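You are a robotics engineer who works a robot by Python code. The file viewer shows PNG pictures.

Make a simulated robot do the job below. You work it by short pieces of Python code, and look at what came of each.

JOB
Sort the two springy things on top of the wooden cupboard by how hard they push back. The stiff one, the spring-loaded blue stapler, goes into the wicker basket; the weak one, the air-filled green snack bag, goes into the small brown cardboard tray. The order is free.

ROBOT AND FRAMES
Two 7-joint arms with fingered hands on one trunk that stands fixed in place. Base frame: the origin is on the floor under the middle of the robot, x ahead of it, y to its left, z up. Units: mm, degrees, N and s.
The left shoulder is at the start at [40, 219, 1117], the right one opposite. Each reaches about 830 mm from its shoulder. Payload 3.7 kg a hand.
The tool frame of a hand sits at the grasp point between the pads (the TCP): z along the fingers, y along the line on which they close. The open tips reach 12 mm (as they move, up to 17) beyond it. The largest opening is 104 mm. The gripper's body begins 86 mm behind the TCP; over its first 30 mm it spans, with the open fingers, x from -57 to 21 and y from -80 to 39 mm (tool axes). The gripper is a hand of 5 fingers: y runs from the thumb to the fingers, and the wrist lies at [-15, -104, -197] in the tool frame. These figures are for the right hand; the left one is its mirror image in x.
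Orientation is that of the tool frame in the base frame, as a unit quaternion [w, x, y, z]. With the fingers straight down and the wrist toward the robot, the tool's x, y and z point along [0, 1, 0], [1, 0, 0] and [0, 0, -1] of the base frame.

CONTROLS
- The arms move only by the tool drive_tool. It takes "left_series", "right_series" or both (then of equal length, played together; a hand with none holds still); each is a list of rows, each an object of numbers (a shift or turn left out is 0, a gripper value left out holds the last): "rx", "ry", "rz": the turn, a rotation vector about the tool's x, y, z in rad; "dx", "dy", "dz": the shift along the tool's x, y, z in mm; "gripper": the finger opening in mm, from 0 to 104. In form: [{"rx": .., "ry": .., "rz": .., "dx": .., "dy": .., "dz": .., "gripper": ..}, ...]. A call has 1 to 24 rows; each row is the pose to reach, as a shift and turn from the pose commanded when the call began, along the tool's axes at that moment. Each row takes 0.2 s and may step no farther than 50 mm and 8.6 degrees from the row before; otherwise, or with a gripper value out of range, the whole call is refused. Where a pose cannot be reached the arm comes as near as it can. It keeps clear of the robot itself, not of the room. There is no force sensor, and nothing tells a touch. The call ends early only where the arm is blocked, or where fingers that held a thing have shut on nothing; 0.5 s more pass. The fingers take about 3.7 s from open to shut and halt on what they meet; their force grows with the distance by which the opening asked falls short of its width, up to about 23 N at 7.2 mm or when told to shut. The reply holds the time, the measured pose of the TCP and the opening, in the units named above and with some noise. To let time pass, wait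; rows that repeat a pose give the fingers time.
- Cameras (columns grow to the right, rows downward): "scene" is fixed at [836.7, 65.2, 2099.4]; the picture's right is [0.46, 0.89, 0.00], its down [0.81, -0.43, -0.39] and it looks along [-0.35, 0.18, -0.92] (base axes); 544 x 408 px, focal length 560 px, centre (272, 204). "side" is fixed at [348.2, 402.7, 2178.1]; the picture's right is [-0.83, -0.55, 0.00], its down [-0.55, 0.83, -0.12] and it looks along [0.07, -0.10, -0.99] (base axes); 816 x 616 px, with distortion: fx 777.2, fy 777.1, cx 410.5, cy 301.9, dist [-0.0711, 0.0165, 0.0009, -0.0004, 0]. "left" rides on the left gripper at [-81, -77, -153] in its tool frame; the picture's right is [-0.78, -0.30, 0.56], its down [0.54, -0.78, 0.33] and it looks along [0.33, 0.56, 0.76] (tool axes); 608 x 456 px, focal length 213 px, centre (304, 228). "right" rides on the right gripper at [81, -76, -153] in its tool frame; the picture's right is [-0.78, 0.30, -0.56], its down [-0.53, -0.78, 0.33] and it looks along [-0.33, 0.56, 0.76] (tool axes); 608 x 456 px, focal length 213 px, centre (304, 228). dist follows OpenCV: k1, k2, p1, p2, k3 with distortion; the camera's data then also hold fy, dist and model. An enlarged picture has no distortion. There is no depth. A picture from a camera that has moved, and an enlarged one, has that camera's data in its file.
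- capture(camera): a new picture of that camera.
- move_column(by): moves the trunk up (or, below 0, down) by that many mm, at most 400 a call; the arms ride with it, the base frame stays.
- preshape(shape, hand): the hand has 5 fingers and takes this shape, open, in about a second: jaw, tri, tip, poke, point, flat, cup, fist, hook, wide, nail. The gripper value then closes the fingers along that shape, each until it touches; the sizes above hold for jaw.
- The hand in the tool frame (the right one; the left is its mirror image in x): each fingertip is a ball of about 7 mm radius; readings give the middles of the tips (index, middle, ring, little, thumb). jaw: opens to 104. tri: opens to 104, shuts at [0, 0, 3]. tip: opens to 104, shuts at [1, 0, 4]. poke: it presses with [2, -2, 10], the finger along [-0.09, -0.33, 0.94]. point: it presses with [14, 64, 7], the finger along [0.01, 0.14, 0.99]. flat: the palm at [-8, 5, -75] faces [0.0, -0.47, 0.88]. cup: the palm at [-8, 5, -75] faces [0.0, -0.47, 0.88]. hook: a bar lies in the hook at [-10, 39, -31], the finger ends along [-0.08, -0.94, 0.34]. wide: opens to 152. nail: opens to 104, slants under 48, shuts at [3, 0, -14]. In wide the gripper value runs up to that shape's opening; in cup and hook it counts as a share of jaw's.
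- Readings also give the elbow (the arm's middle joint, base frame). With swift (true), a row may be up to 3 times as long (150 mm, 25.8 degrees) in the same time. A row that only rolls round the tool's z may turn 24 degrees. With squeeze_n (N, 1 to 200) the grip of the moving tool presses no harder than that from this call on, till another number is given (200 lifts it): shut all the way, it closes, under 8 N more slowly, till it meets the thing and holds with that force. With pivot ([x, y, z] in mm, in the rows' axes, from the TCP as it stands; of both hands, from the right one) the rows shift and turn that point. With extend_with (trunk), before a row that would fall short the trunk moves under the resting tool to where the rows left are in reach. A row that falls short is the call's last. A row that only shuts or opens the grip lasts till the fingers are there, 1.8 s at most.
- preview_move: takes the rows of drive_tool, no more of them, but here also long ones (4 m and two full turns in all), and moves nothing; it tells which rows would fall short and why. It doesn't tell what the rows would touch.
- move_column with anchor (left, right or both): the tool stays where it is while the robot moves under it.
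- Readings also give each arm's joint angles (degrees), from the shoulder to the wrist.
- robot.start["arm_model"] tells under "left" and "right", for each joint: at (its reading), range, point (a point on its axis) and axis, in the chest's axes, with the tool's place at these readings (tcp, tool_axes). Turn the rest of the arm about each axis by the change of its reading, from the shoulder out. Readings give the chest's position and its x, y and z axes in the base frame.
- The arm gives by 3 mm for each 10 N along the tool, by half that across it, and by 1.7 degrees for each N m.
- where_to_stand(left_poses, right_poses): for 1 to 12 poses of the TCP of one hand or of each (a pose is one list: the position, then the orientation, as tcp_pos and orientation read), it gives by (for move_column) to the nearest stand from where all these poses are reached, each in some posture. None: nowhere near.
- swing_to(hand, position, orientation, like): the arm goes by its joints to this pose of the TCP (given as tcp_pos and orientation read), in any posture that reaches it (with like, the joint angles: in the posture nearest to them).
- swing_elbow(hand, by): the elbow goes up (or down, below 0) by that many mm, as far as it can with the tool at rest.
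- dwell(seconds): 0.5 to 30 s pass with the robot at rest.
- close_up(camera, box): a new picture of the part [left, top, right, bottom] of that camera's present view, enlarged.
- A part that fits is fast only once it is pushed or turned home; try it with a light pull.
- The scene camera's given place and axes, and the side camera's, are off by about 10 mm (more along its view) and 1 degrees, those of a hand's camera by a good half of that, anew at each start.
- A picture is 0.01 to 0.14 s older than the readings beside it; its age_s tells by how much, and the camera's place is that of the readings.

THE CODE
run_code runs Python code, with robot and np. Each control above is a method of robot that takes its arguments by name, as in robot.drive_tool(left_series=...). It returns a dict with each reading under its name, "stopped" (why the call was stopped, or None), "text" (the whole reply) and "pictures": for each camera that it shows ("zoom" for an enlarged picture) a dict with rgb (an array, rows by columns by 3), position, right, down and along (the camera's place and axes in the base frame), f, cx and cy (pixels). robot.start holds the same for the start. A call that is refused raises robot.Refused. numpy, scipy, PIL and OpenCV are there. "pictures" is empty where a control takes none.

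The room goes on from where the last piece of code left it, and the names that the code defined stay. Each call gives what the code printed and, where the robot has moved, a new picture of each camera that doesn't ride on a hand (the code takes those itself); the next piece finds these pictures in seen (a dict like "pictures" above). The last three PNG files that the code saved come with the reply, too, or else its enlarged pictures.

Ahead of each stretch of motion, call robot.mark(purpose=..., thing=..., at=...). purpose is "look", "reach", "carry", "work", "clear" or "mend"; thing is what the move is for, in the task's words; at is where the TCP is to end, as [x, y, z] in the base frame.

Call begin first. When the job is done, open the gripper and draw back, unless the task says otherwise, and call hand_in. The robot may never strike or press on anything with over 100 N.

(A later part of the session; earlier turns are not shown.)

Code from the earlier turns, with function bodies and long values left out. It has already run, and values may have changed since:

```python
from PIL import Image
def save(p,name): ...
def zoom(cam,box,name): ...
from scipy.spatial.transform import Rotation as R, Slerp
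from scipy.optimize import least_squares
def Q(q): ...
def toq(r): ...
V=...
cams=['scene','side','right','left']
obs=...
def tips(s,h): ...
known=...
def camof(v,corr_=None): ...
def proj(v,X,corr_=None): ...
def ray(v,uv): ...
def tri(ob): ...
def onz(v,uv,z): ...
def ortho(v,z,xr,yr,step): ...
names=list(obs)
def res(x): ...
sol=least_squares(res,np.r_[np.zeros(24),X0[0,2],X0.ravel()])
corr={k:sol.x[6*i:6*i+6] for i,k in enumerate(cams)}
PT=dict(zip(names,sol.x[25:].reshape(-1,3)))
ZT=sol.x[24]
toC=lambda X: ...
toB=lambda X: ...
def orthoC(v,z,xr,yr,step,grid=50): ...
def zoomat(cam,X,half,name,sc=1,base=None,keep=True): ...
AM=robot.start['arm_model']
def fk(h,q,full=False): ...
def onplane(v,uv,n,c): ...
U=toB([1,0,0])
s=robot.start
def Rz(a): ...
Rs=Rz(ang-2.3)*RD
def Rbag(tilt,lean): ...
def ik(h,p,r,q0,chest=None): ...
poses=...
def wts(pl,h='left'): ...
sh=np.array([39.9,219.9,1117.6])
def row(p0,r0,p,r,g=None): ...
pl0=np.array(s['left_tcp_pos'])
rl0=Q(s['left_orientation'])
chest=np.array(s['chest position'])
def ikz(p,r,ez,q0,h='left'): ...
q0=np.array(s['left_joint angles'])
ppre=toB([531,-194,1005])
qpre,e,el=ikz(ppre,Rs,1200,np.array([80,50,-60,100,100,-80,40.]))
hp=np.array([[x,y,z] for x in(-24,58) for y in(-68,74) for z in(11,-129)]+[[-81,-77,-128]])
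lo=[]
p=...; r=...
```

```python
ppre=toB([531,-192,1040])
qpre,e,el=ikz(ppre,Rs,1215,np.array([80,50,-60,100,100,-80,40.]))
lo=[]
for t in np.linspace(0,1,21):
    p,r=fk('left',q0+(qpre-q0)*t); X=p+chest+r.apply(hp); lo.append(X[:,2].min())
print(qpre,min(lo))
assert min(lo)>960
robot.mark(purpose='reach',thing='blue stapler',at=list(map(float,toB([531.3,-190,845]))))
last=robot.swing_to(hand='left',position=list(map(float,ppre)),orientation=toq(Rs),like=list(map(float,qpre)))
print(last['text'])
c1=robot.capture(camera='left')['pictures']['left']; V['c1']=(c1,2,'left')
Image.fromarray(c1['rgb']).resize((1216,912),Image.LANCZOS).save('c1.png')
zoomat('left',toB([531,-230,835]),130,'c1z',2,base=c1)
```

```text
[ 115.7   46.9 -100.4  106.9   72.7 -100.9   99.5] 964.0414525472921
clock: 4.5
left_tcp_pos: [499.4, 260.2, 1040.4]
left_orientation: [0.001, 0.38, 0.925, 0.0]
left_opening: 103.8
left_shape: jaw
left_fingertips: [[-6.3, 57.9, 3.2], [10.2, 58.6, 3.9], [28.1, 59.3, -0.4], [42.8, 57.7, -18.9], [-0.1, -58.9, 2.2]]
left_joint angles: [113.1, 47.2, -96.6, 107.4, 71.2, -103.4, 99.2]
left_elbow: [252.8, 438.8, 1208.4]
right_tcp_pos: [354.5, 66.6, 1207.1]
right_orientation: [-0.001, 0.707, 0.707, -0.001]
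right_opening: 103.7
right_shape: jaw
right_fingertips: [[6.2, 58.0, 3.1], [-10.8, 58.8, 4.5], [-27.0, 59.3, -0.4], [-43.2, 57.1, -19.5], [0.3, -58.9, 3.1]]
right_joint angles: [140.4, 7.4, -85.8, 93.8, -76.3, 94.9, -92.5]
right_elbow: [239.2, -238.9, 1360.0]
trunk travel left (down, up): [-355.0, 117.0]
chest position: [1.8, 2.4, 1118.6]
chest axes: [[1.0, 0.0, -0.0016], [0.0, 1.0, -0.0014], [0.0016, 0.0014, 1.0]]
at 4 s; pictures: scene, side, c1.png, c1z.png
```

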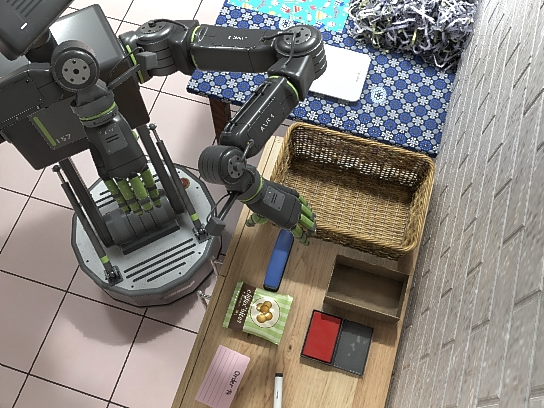

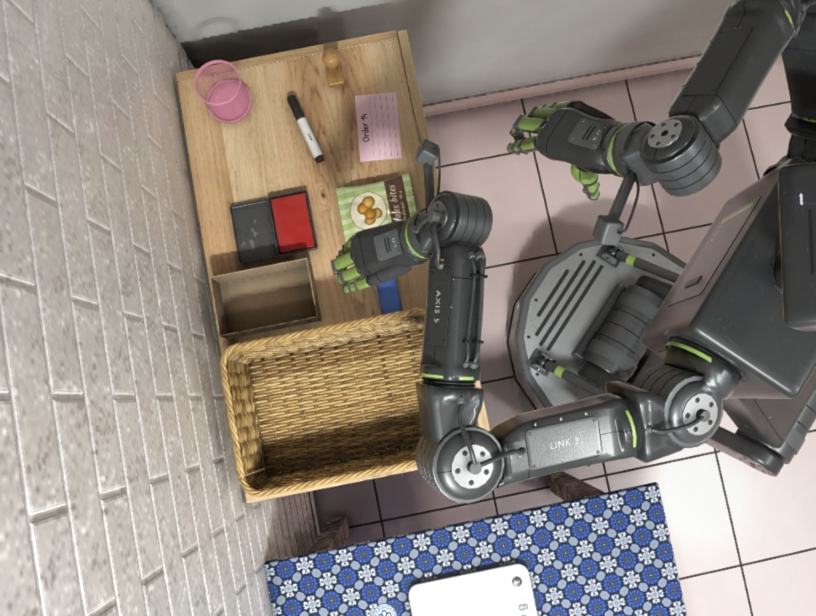

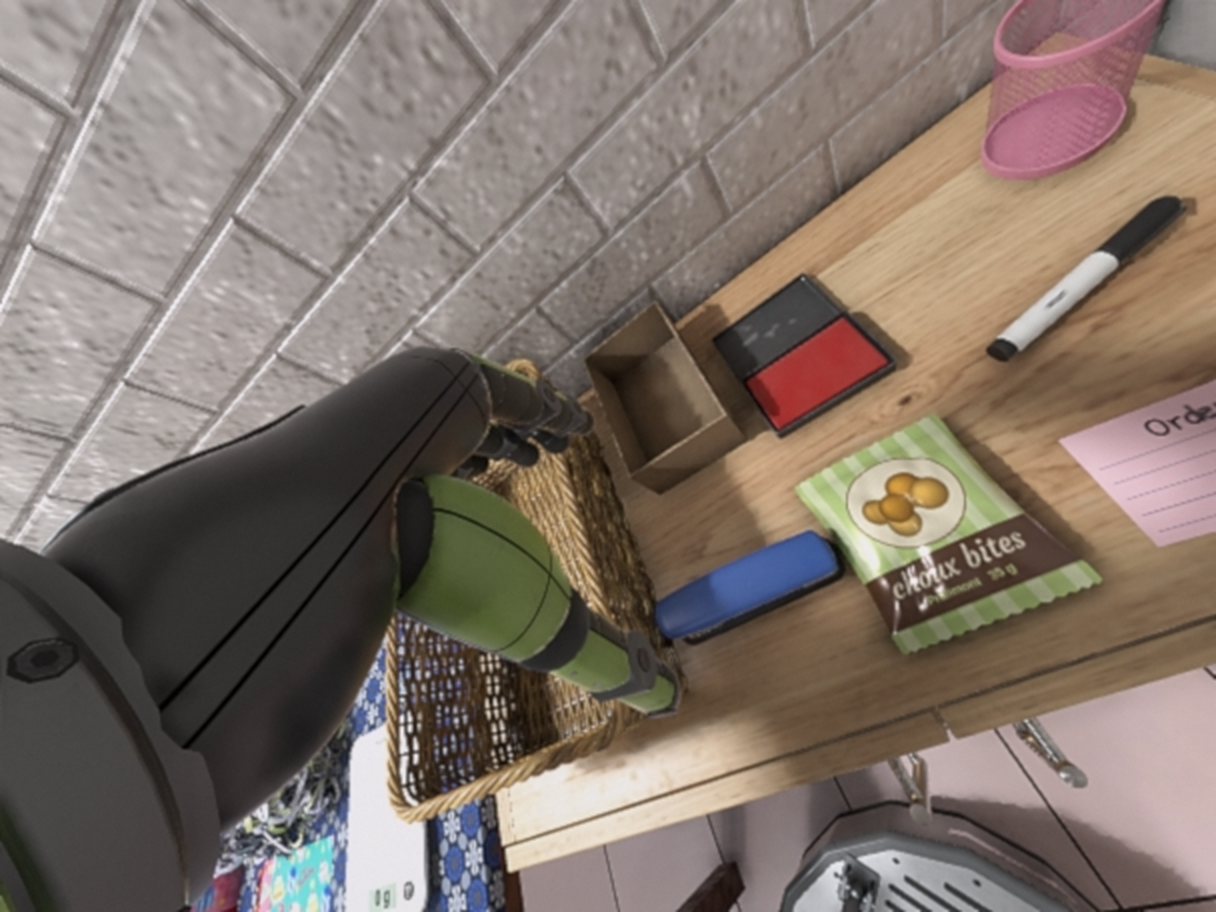

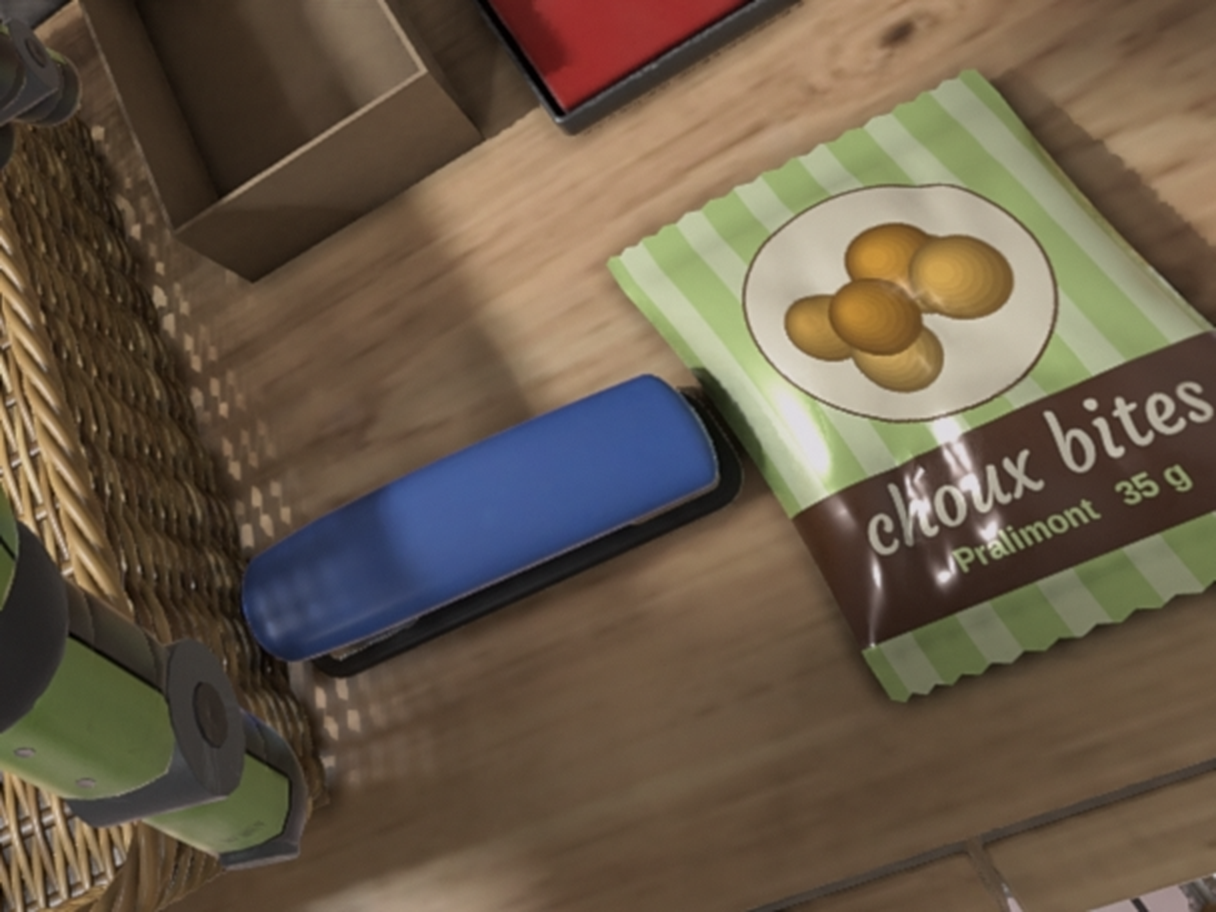

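```python
new={'knot':dict(c1z=(897,34)),'B4':dict(c1z=(608,264)),'B3':dict(c1z=(973,69)),'B1':dict(c1z=(899,701)),'B2':dict(c1=(1102,579)),'Bc':dict(c1z=(875,316)),'T1':dict(c1z=(175,233)),'T2':dict(c1z=(424,70)),'T3':dict(c1=(656,302)),'T4':dict(c1=(585,360)),'r1':dict(c1z=(566,108)),'cA':dict(c1=(1059,440)),'cB':dict(c1=(1159,546)),'gap':dict(c1z=(974,843)),'corner':dict(c1=(508,873))}
for n,d in new.items():
    for v,uv in d.items(): print(n,toC(onz(v,uv,PT[n][2])-PT[n]))
    obs[n].update(d)
def bundle():
    global corr,PT,ZT,sol
    sol=least_squares(res,sol.x)
    corr={k:sol.x[6*i:6*i+6] for i,k in enumerate(cams)}; PT=dict(zip(names,sol.x[25:].reshape(-1,3))); ZT=sol.x[24]
    cov=np.linalg.inv(sol.jac.T@sol.jac); print(corr,ZT,sol.cost,np.sqrt(np.diag(cov))[24:28])
    for n in('T1','T2','T3','T4','B1','B2','B3','B4','Bc'): print(n,toC(PT[n]))
bundle()
print('rear top',toC(tri(dict(z11=(440,703),z10=(1020,390),z2=(404,292),z5=(712,596),c1z=(700,422)))))
print('front',toC(tri(dict(z11=(622,72),c1z=(247,620)))))
print('base edge near',[toC(onz('c1z',p,ZT+1)) for p in[(350,676),(725,505)]],'far',[toC(onz('z11',p,ZT+1)) for p in[(697,190),(530,740),(440,755)]])
print('cap lower edge',[toC(onplane('z10',p,U,u)) for p,u in[((250,510),517),((500,500),515.5),((700,485),514),((960,474),512)]])
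print('cap lower edge',[toC(onz('c1z',p,z)) for p,z in[((400,622),850),((560,552),843),((700,495),835)]])
cur=[np.array(last['left_tcp_pos']),Q(last['left_orientation'])]
seq=[(toB([531.3,-190,845]),Rs),(toB([531,-205,1010]),Rs),(toB([670,-5,1010]),Rs),(toB([670,-5,853]),Rs),(toB([670,-5,980]),Rs),(toB([508,-310,980]),Rbag(0,12)),(toB([508,-310,816]),Rbag(0,12)),(toB([508,-310,920]),Rbag(0,12)),(toB([722,-200,920]),Rbag(20,12)),(toB([722,-180,878]),Rbag(20,12))]
print(robot.preview_move(left_series=[row(*cur,p,r) for p,r in seq])['text'])
```

```text
knot [ 0.1 -2.6  0. ]
B4 [-0.4 -3.4  0. ]
B3 [-0.5 -2.9  0. ]
B1 [-0.1 -3.1  0. ]
B2 [ 0.2 -3.4  0. ]
Bc [ 0.  -3.7  0. ]
T1 [ 0.3 -4.   0. ]
T2 [ 0.8 -3.2  0. ]
T3 [-2.1 -4.1  0. ]
T4 [-3. -6.  0.]
r1 [ 1.7 -4.4  0. ]
cA [-0.  -3.5  0. ]
cB [-0.2 -3.6  0. ]
gap [ 0.7 -4.   0. ]
corner [-0. -0.  0.]
{'scene': array([ 5.9,  6.6, 10.6, -0. , -0. ,  0.2]), 'side': array([ 1.5,  6.6,  3.7, -0.1, -0.3, -0.1]), 'right': array([-1.1, -4.8, -2.2, -0. ,  0.4,  0.1]), 'left': array([ 0.9,  3.7, 11.6,  0.3,  0.1,  0.1])} 799.4268741174485 43.32356224949341 [2.  0.9 0.7 2. ]
T1 [ 661.2 -147.6  861.3]
T2 [ 655.2 -249.9  863.7]
T3 [ 824.7 -257.1  861.5]
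T4 [ 828.4 -154.9  861.7]
B1 [ 452.9 -254.3  813.5]
B2 [ 448.6 -365.5  817.5]
B3 [ 581.4 -371.5  813.7]
B4 [ 586.1 -259.7  818.9]
Bc [ 531.4 -306.5  832.9]
rear top [ 529.8 -255.9  835.1]
front [ 535.  -116.5  860.2]
base edge near [array([ 518.3, -116.2,  800.4]), array([ 512.5, -246. ,  800.4])] far [array([ 554.2, -117.6,  800.4]), array([ 549.6, -250.2,  800.4]), array([ 531.5, -258.4,  800.4])]
cap lower edge [array([ 517. , -125.3,  853.8]), array([ 515.5, -160.9,  847. ]), array([ 514. , -192.6,  844.7]), array([ 512. , -239.5,  836.4])]
cap lower edge [array([ 516.6, -156.3,  850. ]), array([ 514.5, -204.8,  843. ]), array([ 512.3, -243.9,  835. ])]
every row is in reach
left fingertips at the last pose, as now bent (base frame): [[657.0, 369.0, 854.0], [670.0, 379.0, 856.0], [684.0, 388.0, 862.0], [694.0, 392.0, 884.0], [584.0, 450.0, 896.0]]
at 4 s; pictures: scene, side
```

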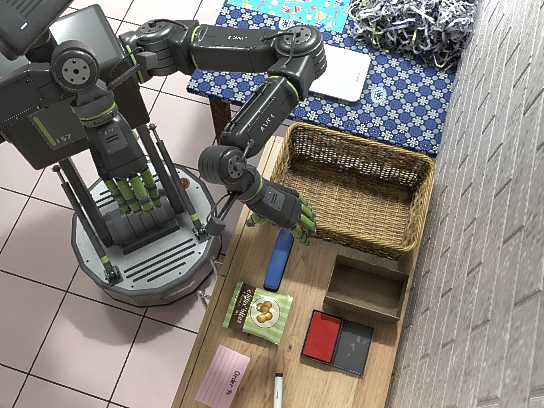

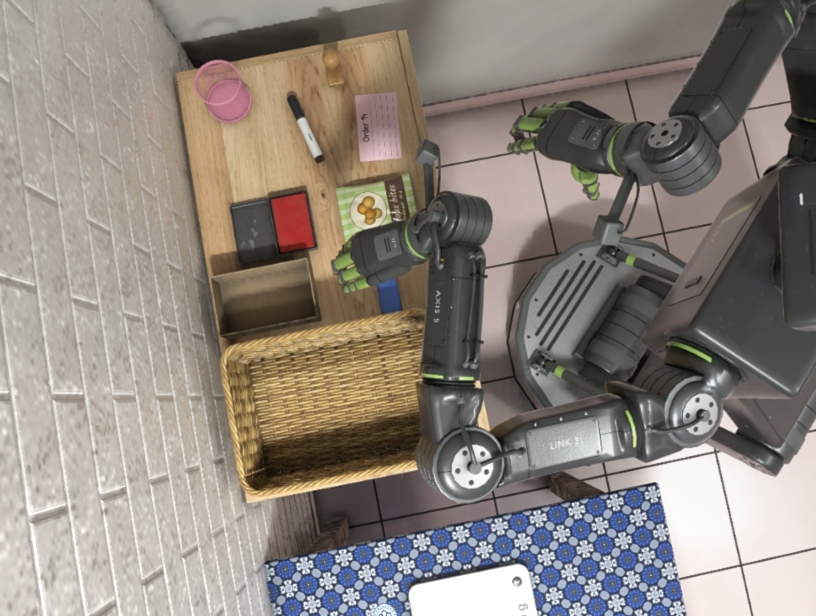

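```python
from scipy.ndimage import gaussian_filter1d
cmd=[ppre.copy(),Rs]
def plan(wps,n,smooth=12):
    P=np.array([cmd[0]]+[w[0] for w in wps]); RR=R.concatenate([cmd[1]]+[w[1] for w in wps])
    d=[max(np.linalg.norm(P[i+1]-P[i]),5.8*np.degrees((RR[i].inv()*RR[i+1]).magnitude()),1e-3) for i in range(len(wps))]
    S=np.r_[0,np.cumsum(d)]; N=600; ss=np.linspace(0,S[-1],N)
    X=np.stack([np.interp(ss,S,P[:,k]) for k in range(3)],1); W=(RR[0].inv()*Slerp(S,RR)(np.clip(ss,0,S[-1]))).as_rotvec()
    Y=np.hstack([X,W])
    if len(wps)>1 and smooth:
        E=np.vstack([2*Y[0]-Y[:0:-1],Y,2*Y[-1]-Y[-2::-1]]); Y=gaussian_filter1d(E,smooth/S[-1]*N,axis=0)[N-1:2*N-1]
    k=np.arange(n)+.5; v=np.minimum(1,np.minimum(k/min(2.5,n/2),(n-k)/min(3.5,n/2))); t=np.cumsum(v)/v.sum()
    Z=np.stack([np.interp(t*S[-1],ss,Y[:,j]) for j in range(6)],1)
    return [(z[:3],RR[0]*R.from_rotvec(z[3:])) for z in Z]
def show(r):
    print('stopped',r['stopped'],'tcpC',toC(r['left_tcp_pos']),'open',r['left_opening'],'elbow',r['left_elbow'],'q',r['left_joint angles'],'\ntips',r['left_fingertips'],'chest',r['chest position'])
    print([l for l in r['text'].split('\n') if not l.startswith(('left_','right_','chest','trunk','clock'))])
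def go(path,g=None,**kw):
    global last
    gs=g if isinstance(g,(list,np.ndarray)) else [g]*len(path)
    rows=[row(*cmd,p,r,gi) for (p,r),gi in zip(path,gs)]
    last=robot.drive_tool(left_series=rows,**kw); cmd[0],cmd[1]=path[-1]; show(last)
    print('err',np.array(last['left_tcp_pos'])-cmd[0],np.degrees((Q(last['left_orientation'])*cmd[1].inv()).as_rotvec()))
def look(name):
    c=robot.capture(camera='left')['pictures']['left']; V[name]=(c,2,'left')
    Image.fromarray(c['rgb']).resize((1216,912),Image.LANCZOS).save(name+'.png'); return c
pg=toB([532.7,-192,844])
robot.mark(purpose='reach',thing='blue stapler',at=list(map(float,pg)))
go(plan([(pg,Rs)],9),g=list(np.linspace(99,60,9)))
c2=look('c2'); zoomat('right',toB([531,-190,850]),90,'r2',2); zoomat('scene',toB([531,-190,850]),100,'s2',2)
```

```text
stopped None tcpC [ 531.7 -192.3  843.8] open 54.0 elbow [268.4, 441.8, 1121.7] q [93.3, 47.1, -108.1, 110.0, 51.7, -88.2, 113.8] 
tips [[-5.3, 35.2, 3.8], [11.3, 37.2, 3.8], [27.1, 37.5, 0.3], [43.3, 38.9, -12.5], [0.1, -31.9, 3.4]] chest [2.9, 0.7, 1112.9]
["left joints allow a turn about the tool's z of: [250.0, -80.0]"]
err [-0.4 -1.  -0.2] [ 0.1 -0.   0.2]
at 7 s; pictures: scene, side, c2.png, r2.png, s2.png
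```

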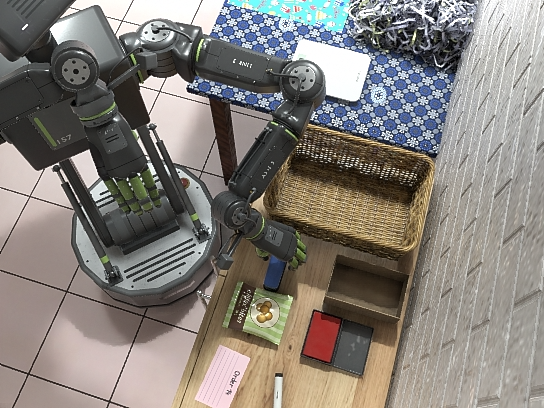

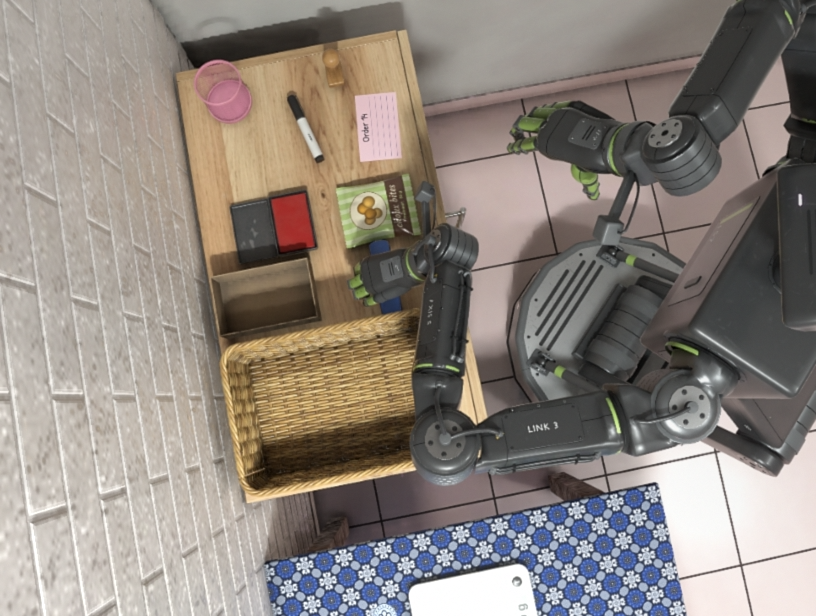

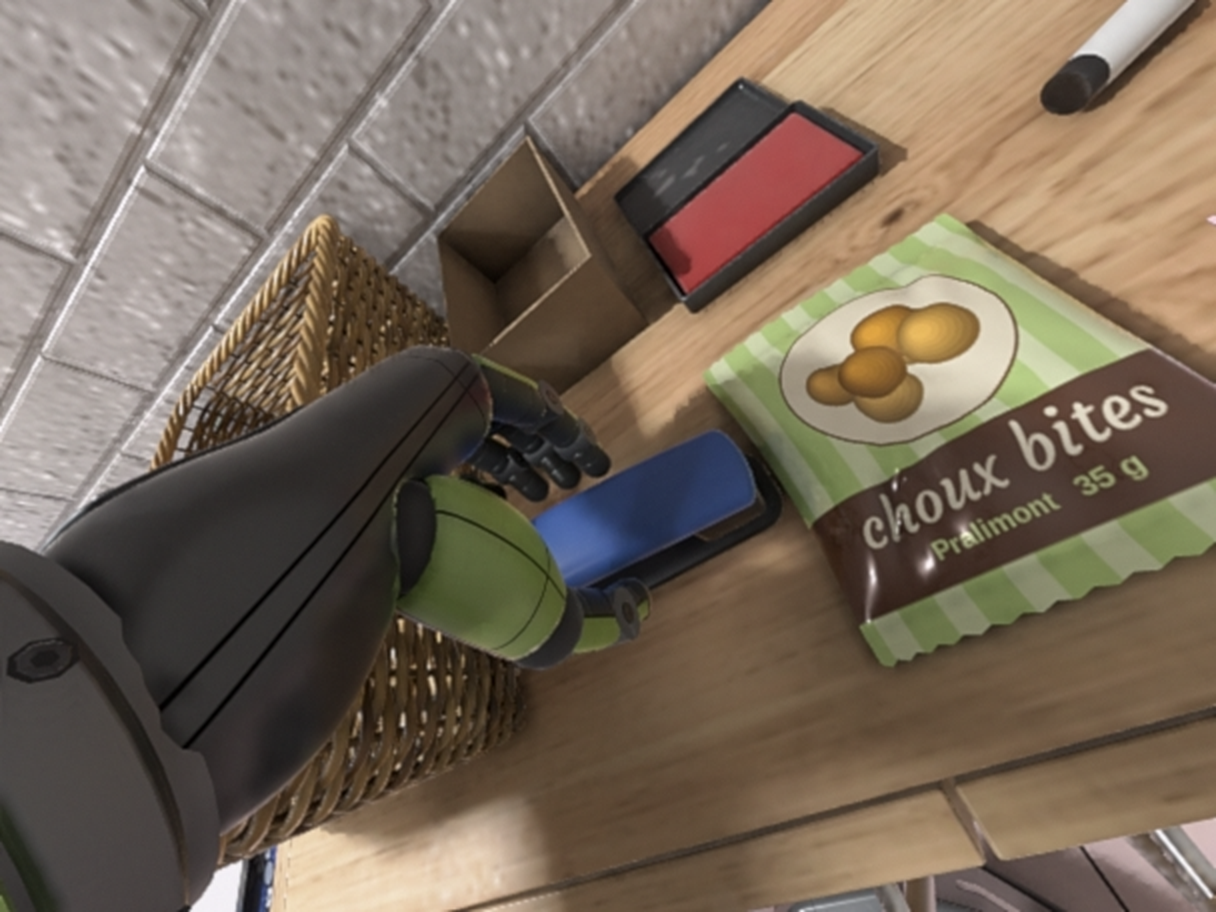

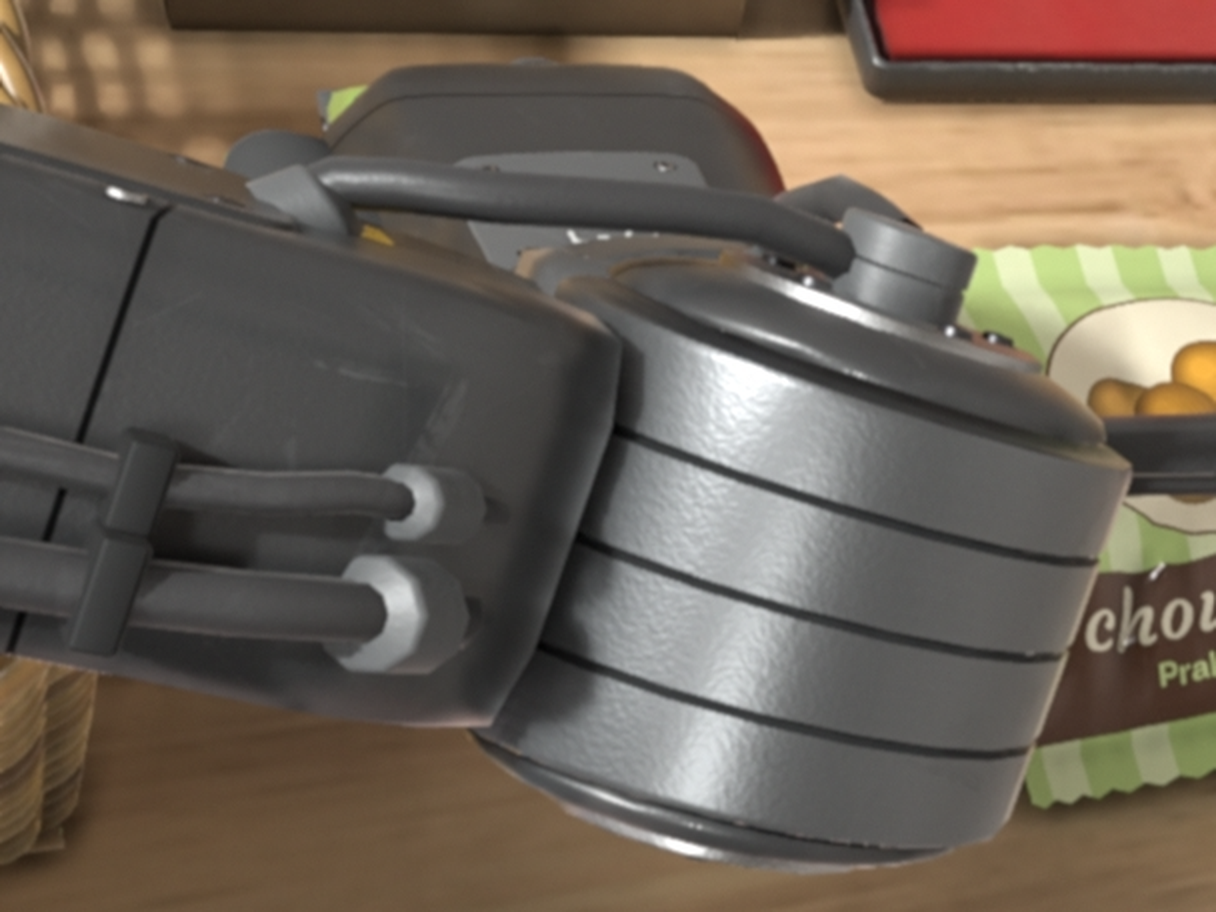

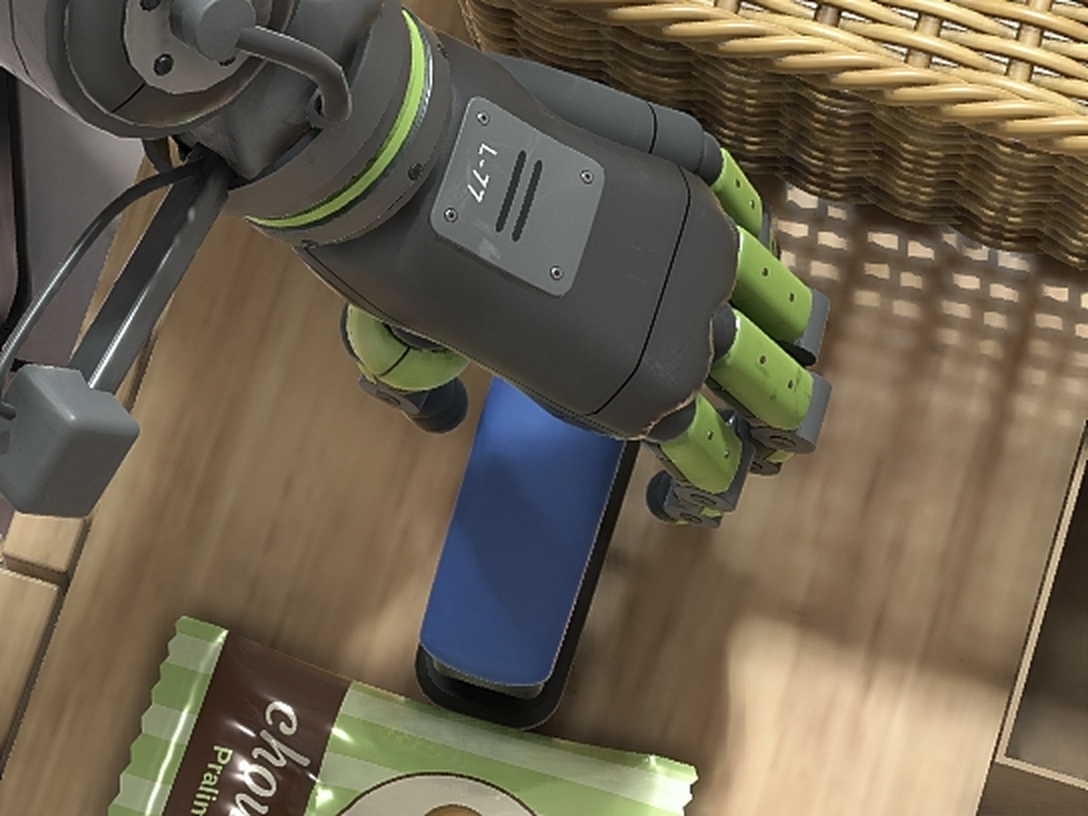

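```python
new={'knot':dict(c2=(893,217)),'B4':dict(c2=(704,375)),'B3':dict(c2=(948,213)),'B1':dict(c2=(888,667)),'Bc':dict(c2=(872,372)),'T2':dict(c2=(591,256)),'T3':dict(c2=(528,137)),'T4':dict(c2=(437,235)),'r1':dict(c2=(687,294)),'r2':dict(c2=(863,154)),'gap':dict(c2=(946,783))}
for n,d in new.items():
    for v,uv in d.items(): print(n,proj(v,PT[n])-uv,toC(onz(v,uv,PT[n][2])-PT[n]))
    obs[n].update(d)
tl2=tips(last,'left'); print(proj('s2',tl2),proj('c2',tl2))
known+=[(tl2[4],'s2',(442,408)),(tl2[0],'s2',(668,497)),(tl2[0],'c2',(595,462)),(tl2[1],'c2',(565,475)),(tl2[2],'c2',(534,487))]
bundle()
print('rear top',toC(tri(dict(z11=(440,703),z10=(1020,390),z2=(404,292),z5=(712,596),c1z=(700,422),c2=(746,463)))))
def plane(v,a,b):
    o,d1=ray(v,a);_,d2=ray(v,b);n=np.cross(d1,d2);n/=np.linalg.norm(n);return n,n@o
n_,c_=plane('z10',(500,500),(800,478))
print([toC(onplane(v,p,n_,c_)) for v,p in[('c2',(600,578)),('c2',(660,548)),('c1z',(560,552))]])
zoomat('left',toB([531,-205,835]),55,'c2z',2,base=c2)
```

```text
knot [2.3 1.8] [ 1.7 -0.1  0. ]
B4 [0.2 0.8] [ 0.5 -0.1  0. ]
B3 [-1.   2.2] [ 0.6 -0.8  0. ]
B1 [2.3 1.3] [0.5 0.4 0. ]
Bc [1.2 1.3] [ 0.7 -0.   0. ]
T2 [-0.9 -0.3] [-0.8 -0.3  0. ]
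T3 [0.7 1.3] [ 2.6 -0.   0. ]
T4 [0.8 2.7] [5.1 0.2 0. ]
r1 [4.2 2.8] [3.9 0.8 0. ]
r2 [4.2 3.6] [ 3.8 -0.5  0. ]
gap [4.9 5. ] [1.4 0.4 0. ]
[[680.9 491.9]
 [707.3 432.2]
 [726.5 369.8]
 [751.9 295.2]
 [426.9 395.8]] [[595.4 463.6]
 [567.4 479. ]
 [538.2 493.5]
 [494.4 501.2]
 [634.6 611.2]]
{'scene': array([ 3.2,  4. , 11.6, -0.1,  0.1,  0.2]), 'side': array([ 3.7,  6.5,  5.3, -0.1, -0.4,  0. ]), 'right': array([-1.2, -4. , -2.5,  0. ,  0.5,  0.2]), 'left': array([ 1.4,  4.3, 10.8,  0.5, -0. ,  0.2])} 800.897425652271 63.85607401228764 [1.4 0.7 0.6 1.5]
T1 [ 661.  -147.9  862.7]
T2 [ 655.  -250.2  864.5]
T3 [ 824.  -257.5  863.6]
T4 [ 827.7 -155.6  864. ]
B1 [ 452.9 -254.2  814.8]
B2 [ 448.4 -365.3  818.9]
B3 [ 580.9 -371.5  815.3]
B4 [ 585.9 -259.9  820. ]
Bc [ 531.1 -306.5  834.2]
rear top [ 529.4 -255.8  835.8]
[array([ 526.2, -170.6,  821.1]), array([ 518.3, -208. ,  832.8]), array([ 514.7, -204.5,  841.7])]
at 7 s; pictures: c2z.png
```

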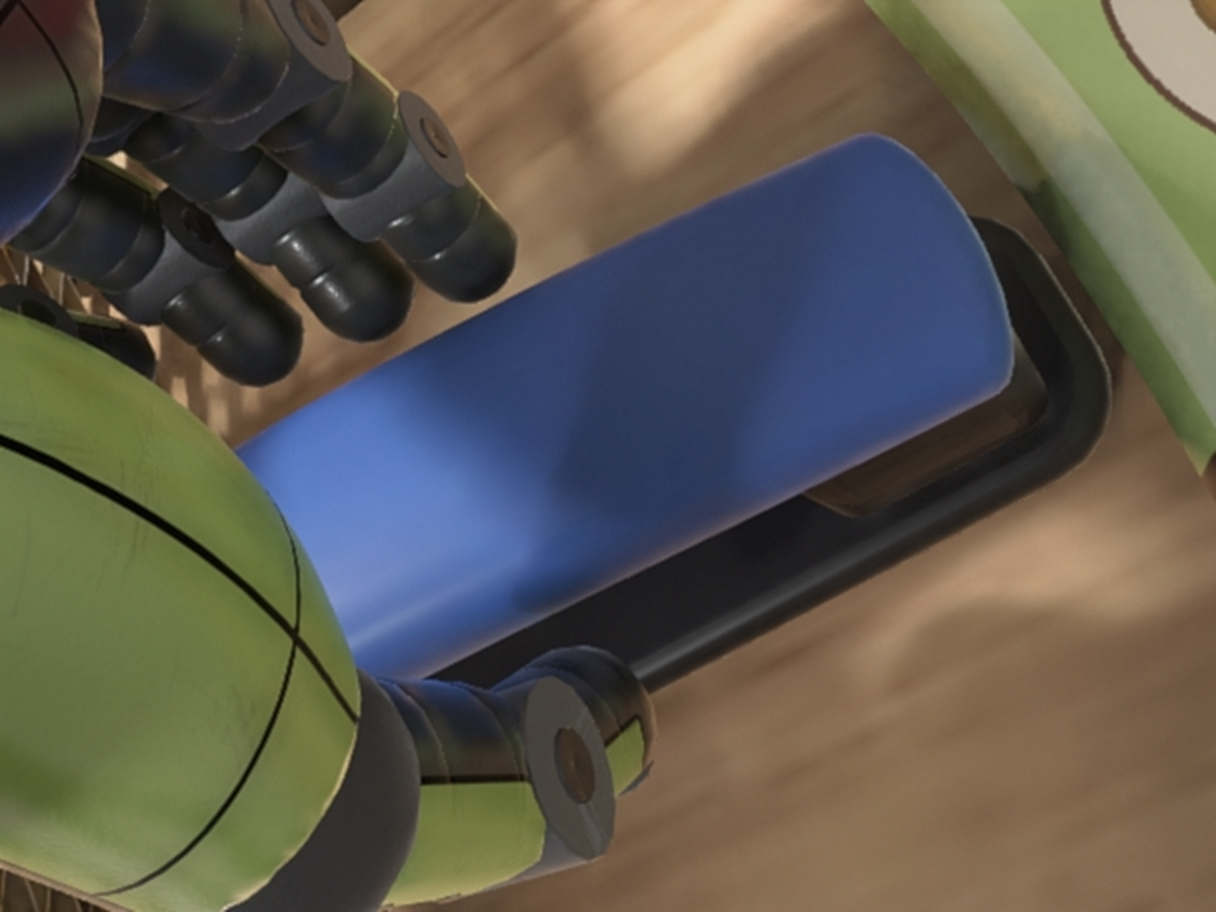

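```python
go([(pg,Rs)],g=0,squeeze_n=16)
c3=look('c3'); zoomat('left',toB([531,-205,835]),70,'c3z',2,base=c3); zoomat('scene',toB([531,-190,850]),100,'s3',2)
```

```text
stopped None tcpC [ 531.7 -192.3  843.8] open 28.1 elbow [268.8, 442.5, 1121.3] q [93.3, 47.2, -108.0, 110.0, 51.9, -88.0, 113.5] 
tips [[-5.9, 21.1, 4.4], [10.8, 21.2, 3.9], [27.3, 20.6, 0.3], [43.0, 19.9, -12.0], [-0.5, -23.6, 3.3]] chest [2.9, 0.8, 1112.9]
["left joints allow a turn about the tool's z of: [250.0, -80.0]"]
err [-0.4 -1.  -0.2] [-0.2  0.1  0.1]
at 9 s; pictures: scene, side, c3.png, c3z.png, s3.png
```

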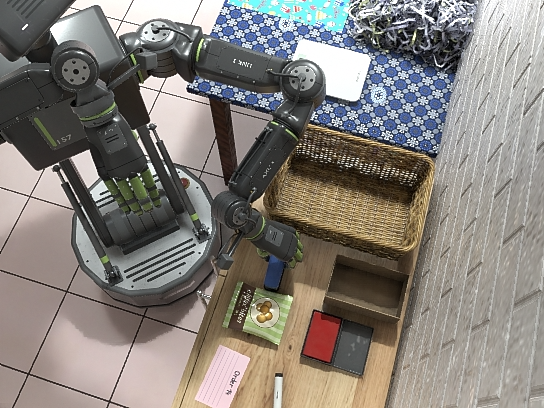

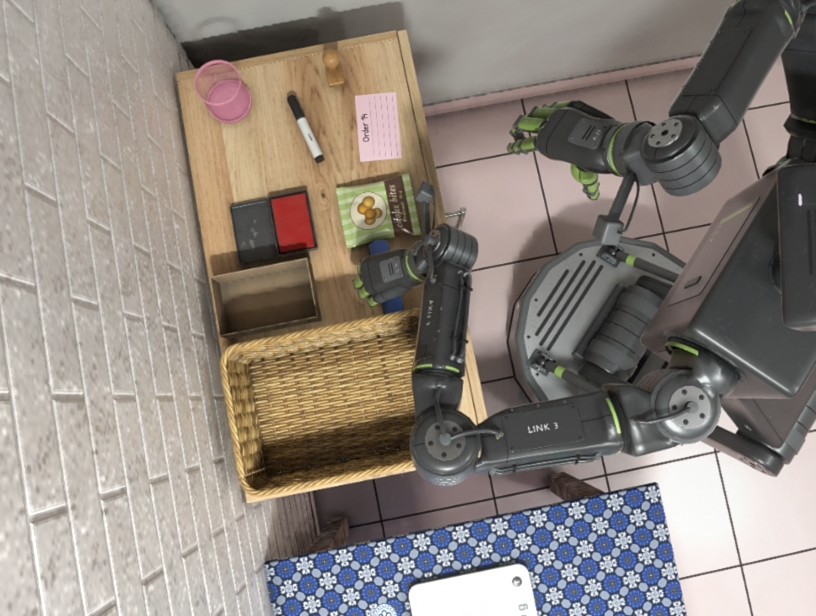

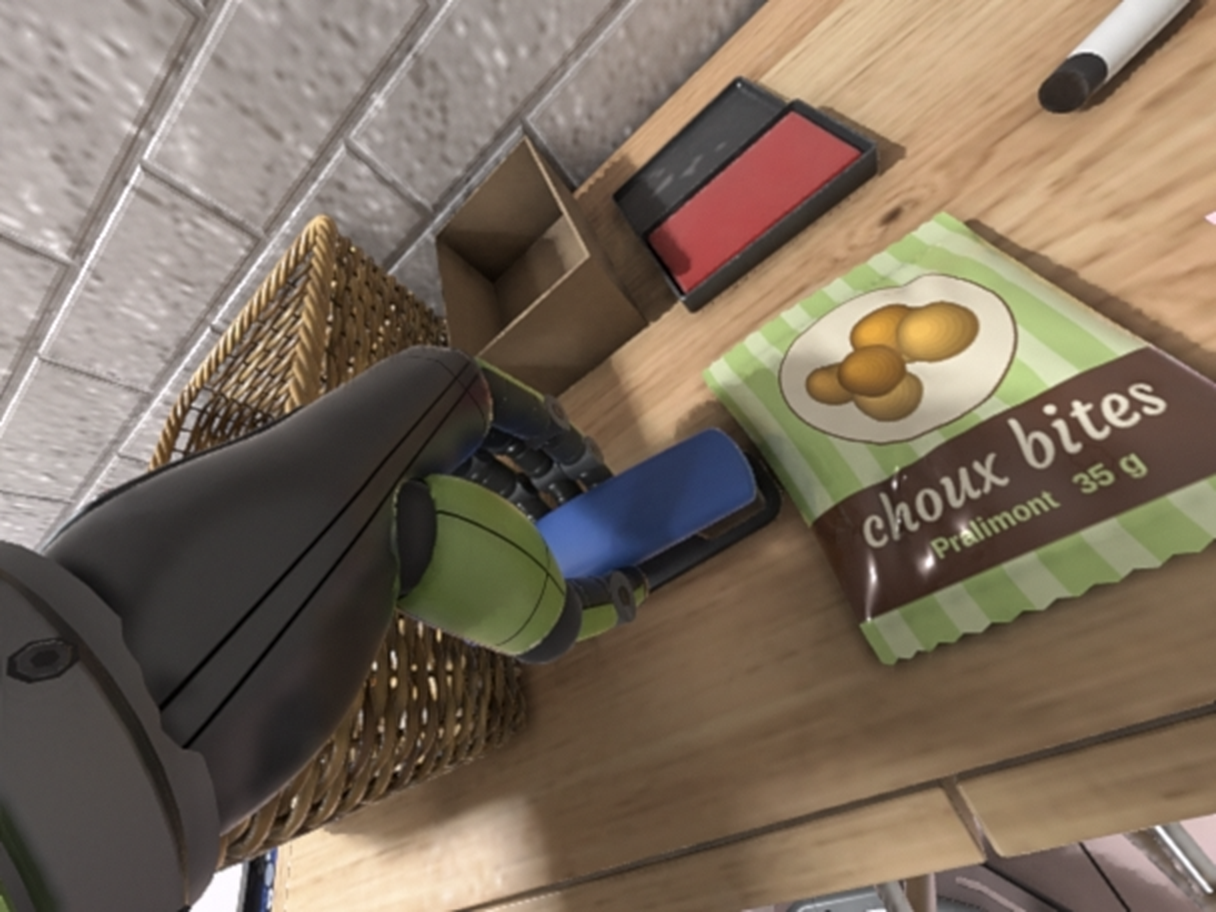

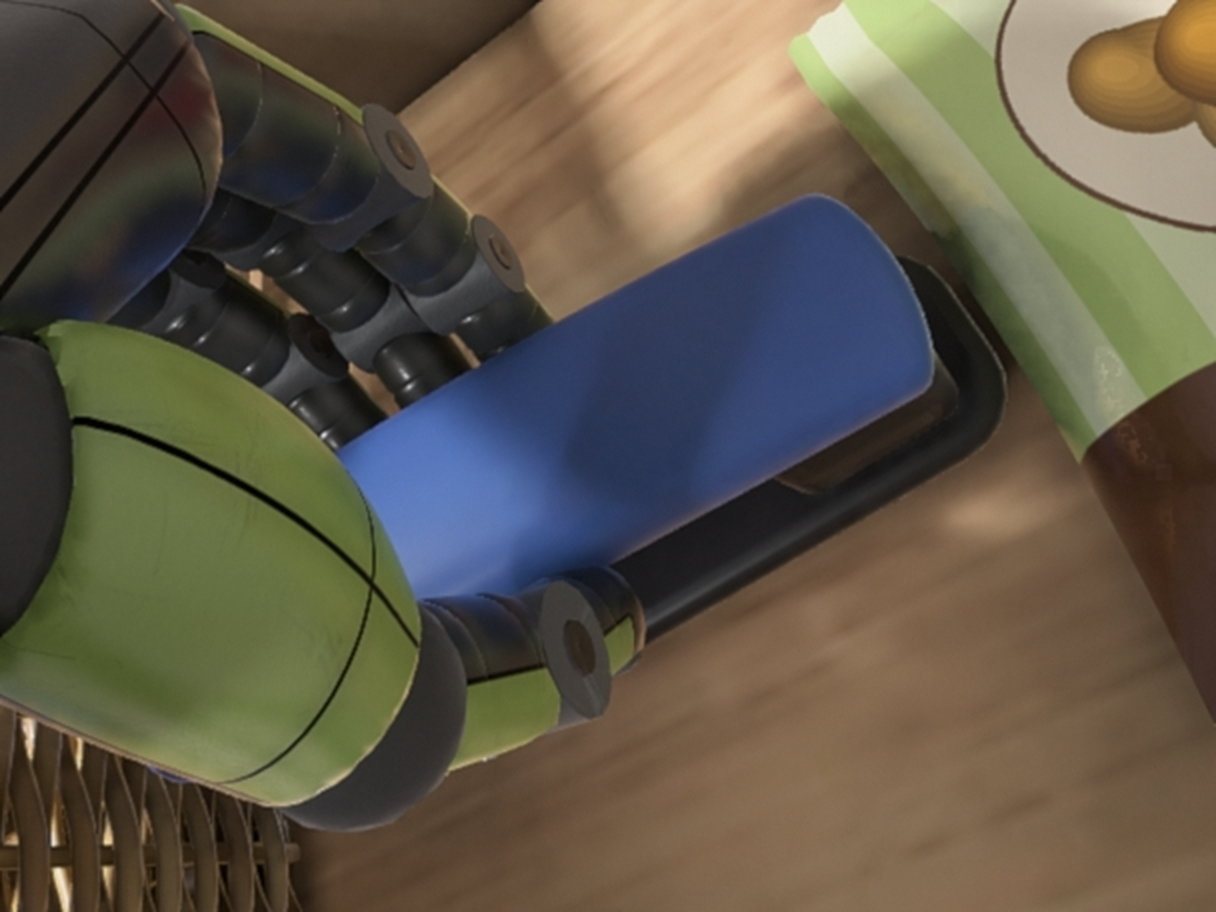

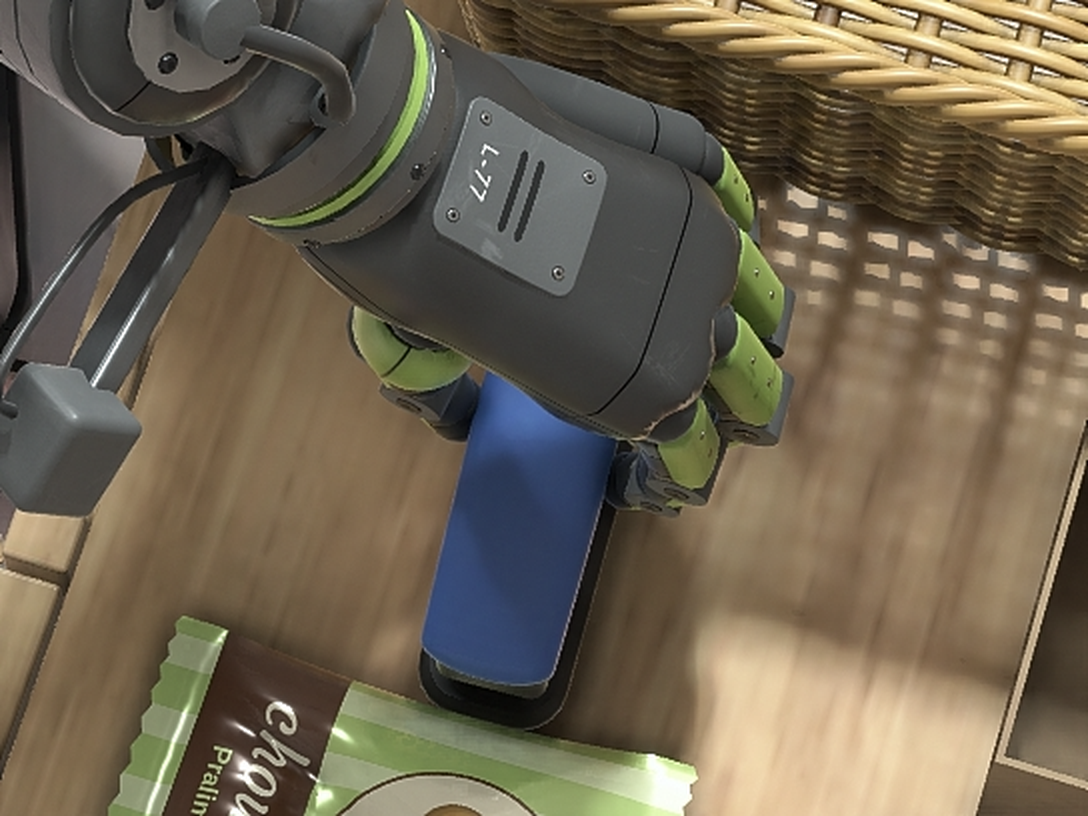

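```python
pb=toB([665,-3,852])
robot.mark(purpose='carry',thing='blue stapler',at=list(map(float,pb)))
path=plan([(toB([532.7,-191.5,872]),Rs),(toB([534,-210,912]),Rs),(toB([560,-210,1012]),Rs),(toB([645,-50,1015]),Rs),(toB([665,-3,985]),Rs)],22,smooth=10)
print(np.array([toC(p) for p,r in path]))
go(path)
c4=look('c4'); zoomat('scene',toB([650,0,900]),190,'s4',2)
```

```text
[[ 532.7 -191.9  848.4]
 [ 532.7 -192.   861.4]
 [ 533.1 -196.5  882.1]
 [ 533.8 -205.1  902. ]
 [ 536.9 -209.7  922.4]
 [ 542.2 -210.   943.4]
 [ 547.7 -210.   964.5]
 [ 553.1 -210.   985.6]
 [ 559.  -208.4 1005. ]
 [ 567.7 -195.4 1012.1]
 [ 577.9 -176.3 1012.6]
 [ 588.1 -157.1 1013. ]
 [ 598.3 -137.9 1013.4]
 [ 608.5 -118.6 1013.7]
 [ 618.8  -99.4 1014.1]
 [ 629.   -80.1 1014.4]
 [ 639.1  -61.  1014.5]
 [ 648.1  -42.6 1009.7]
 [ 655.5  -25.2  999.2]
 [ 660.8  -12.9  991.3]
 [ 663.9   -5.5  986.6]
 [ 665.    -3.   985. ]]
stopped None tcpC [665.1  -2.7 984.7] open 28.1 elbow [98.6, 531.9, 1132.9] q [110.0, 82.4, -99.2, 108.1, 61.1, -86.5, 69.3] 
tips [[-5.9, 21.1, 4.4], [10.8, 21.2, 3.9], [27.3, 21.6, -0.2], [43.0, 19.9, -12.0], [0.2, -24.3, 2.7]] chest [1.8, 3.3, 1116.7]
["left joints allow a turn about the tool's z of: [160.0, -120.0]"]
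err [-0.2  0.3 -0.3] [-0.2  0.1 -0. ]
at 14 s; pictures: scene, side, c4.png, s4.png
```

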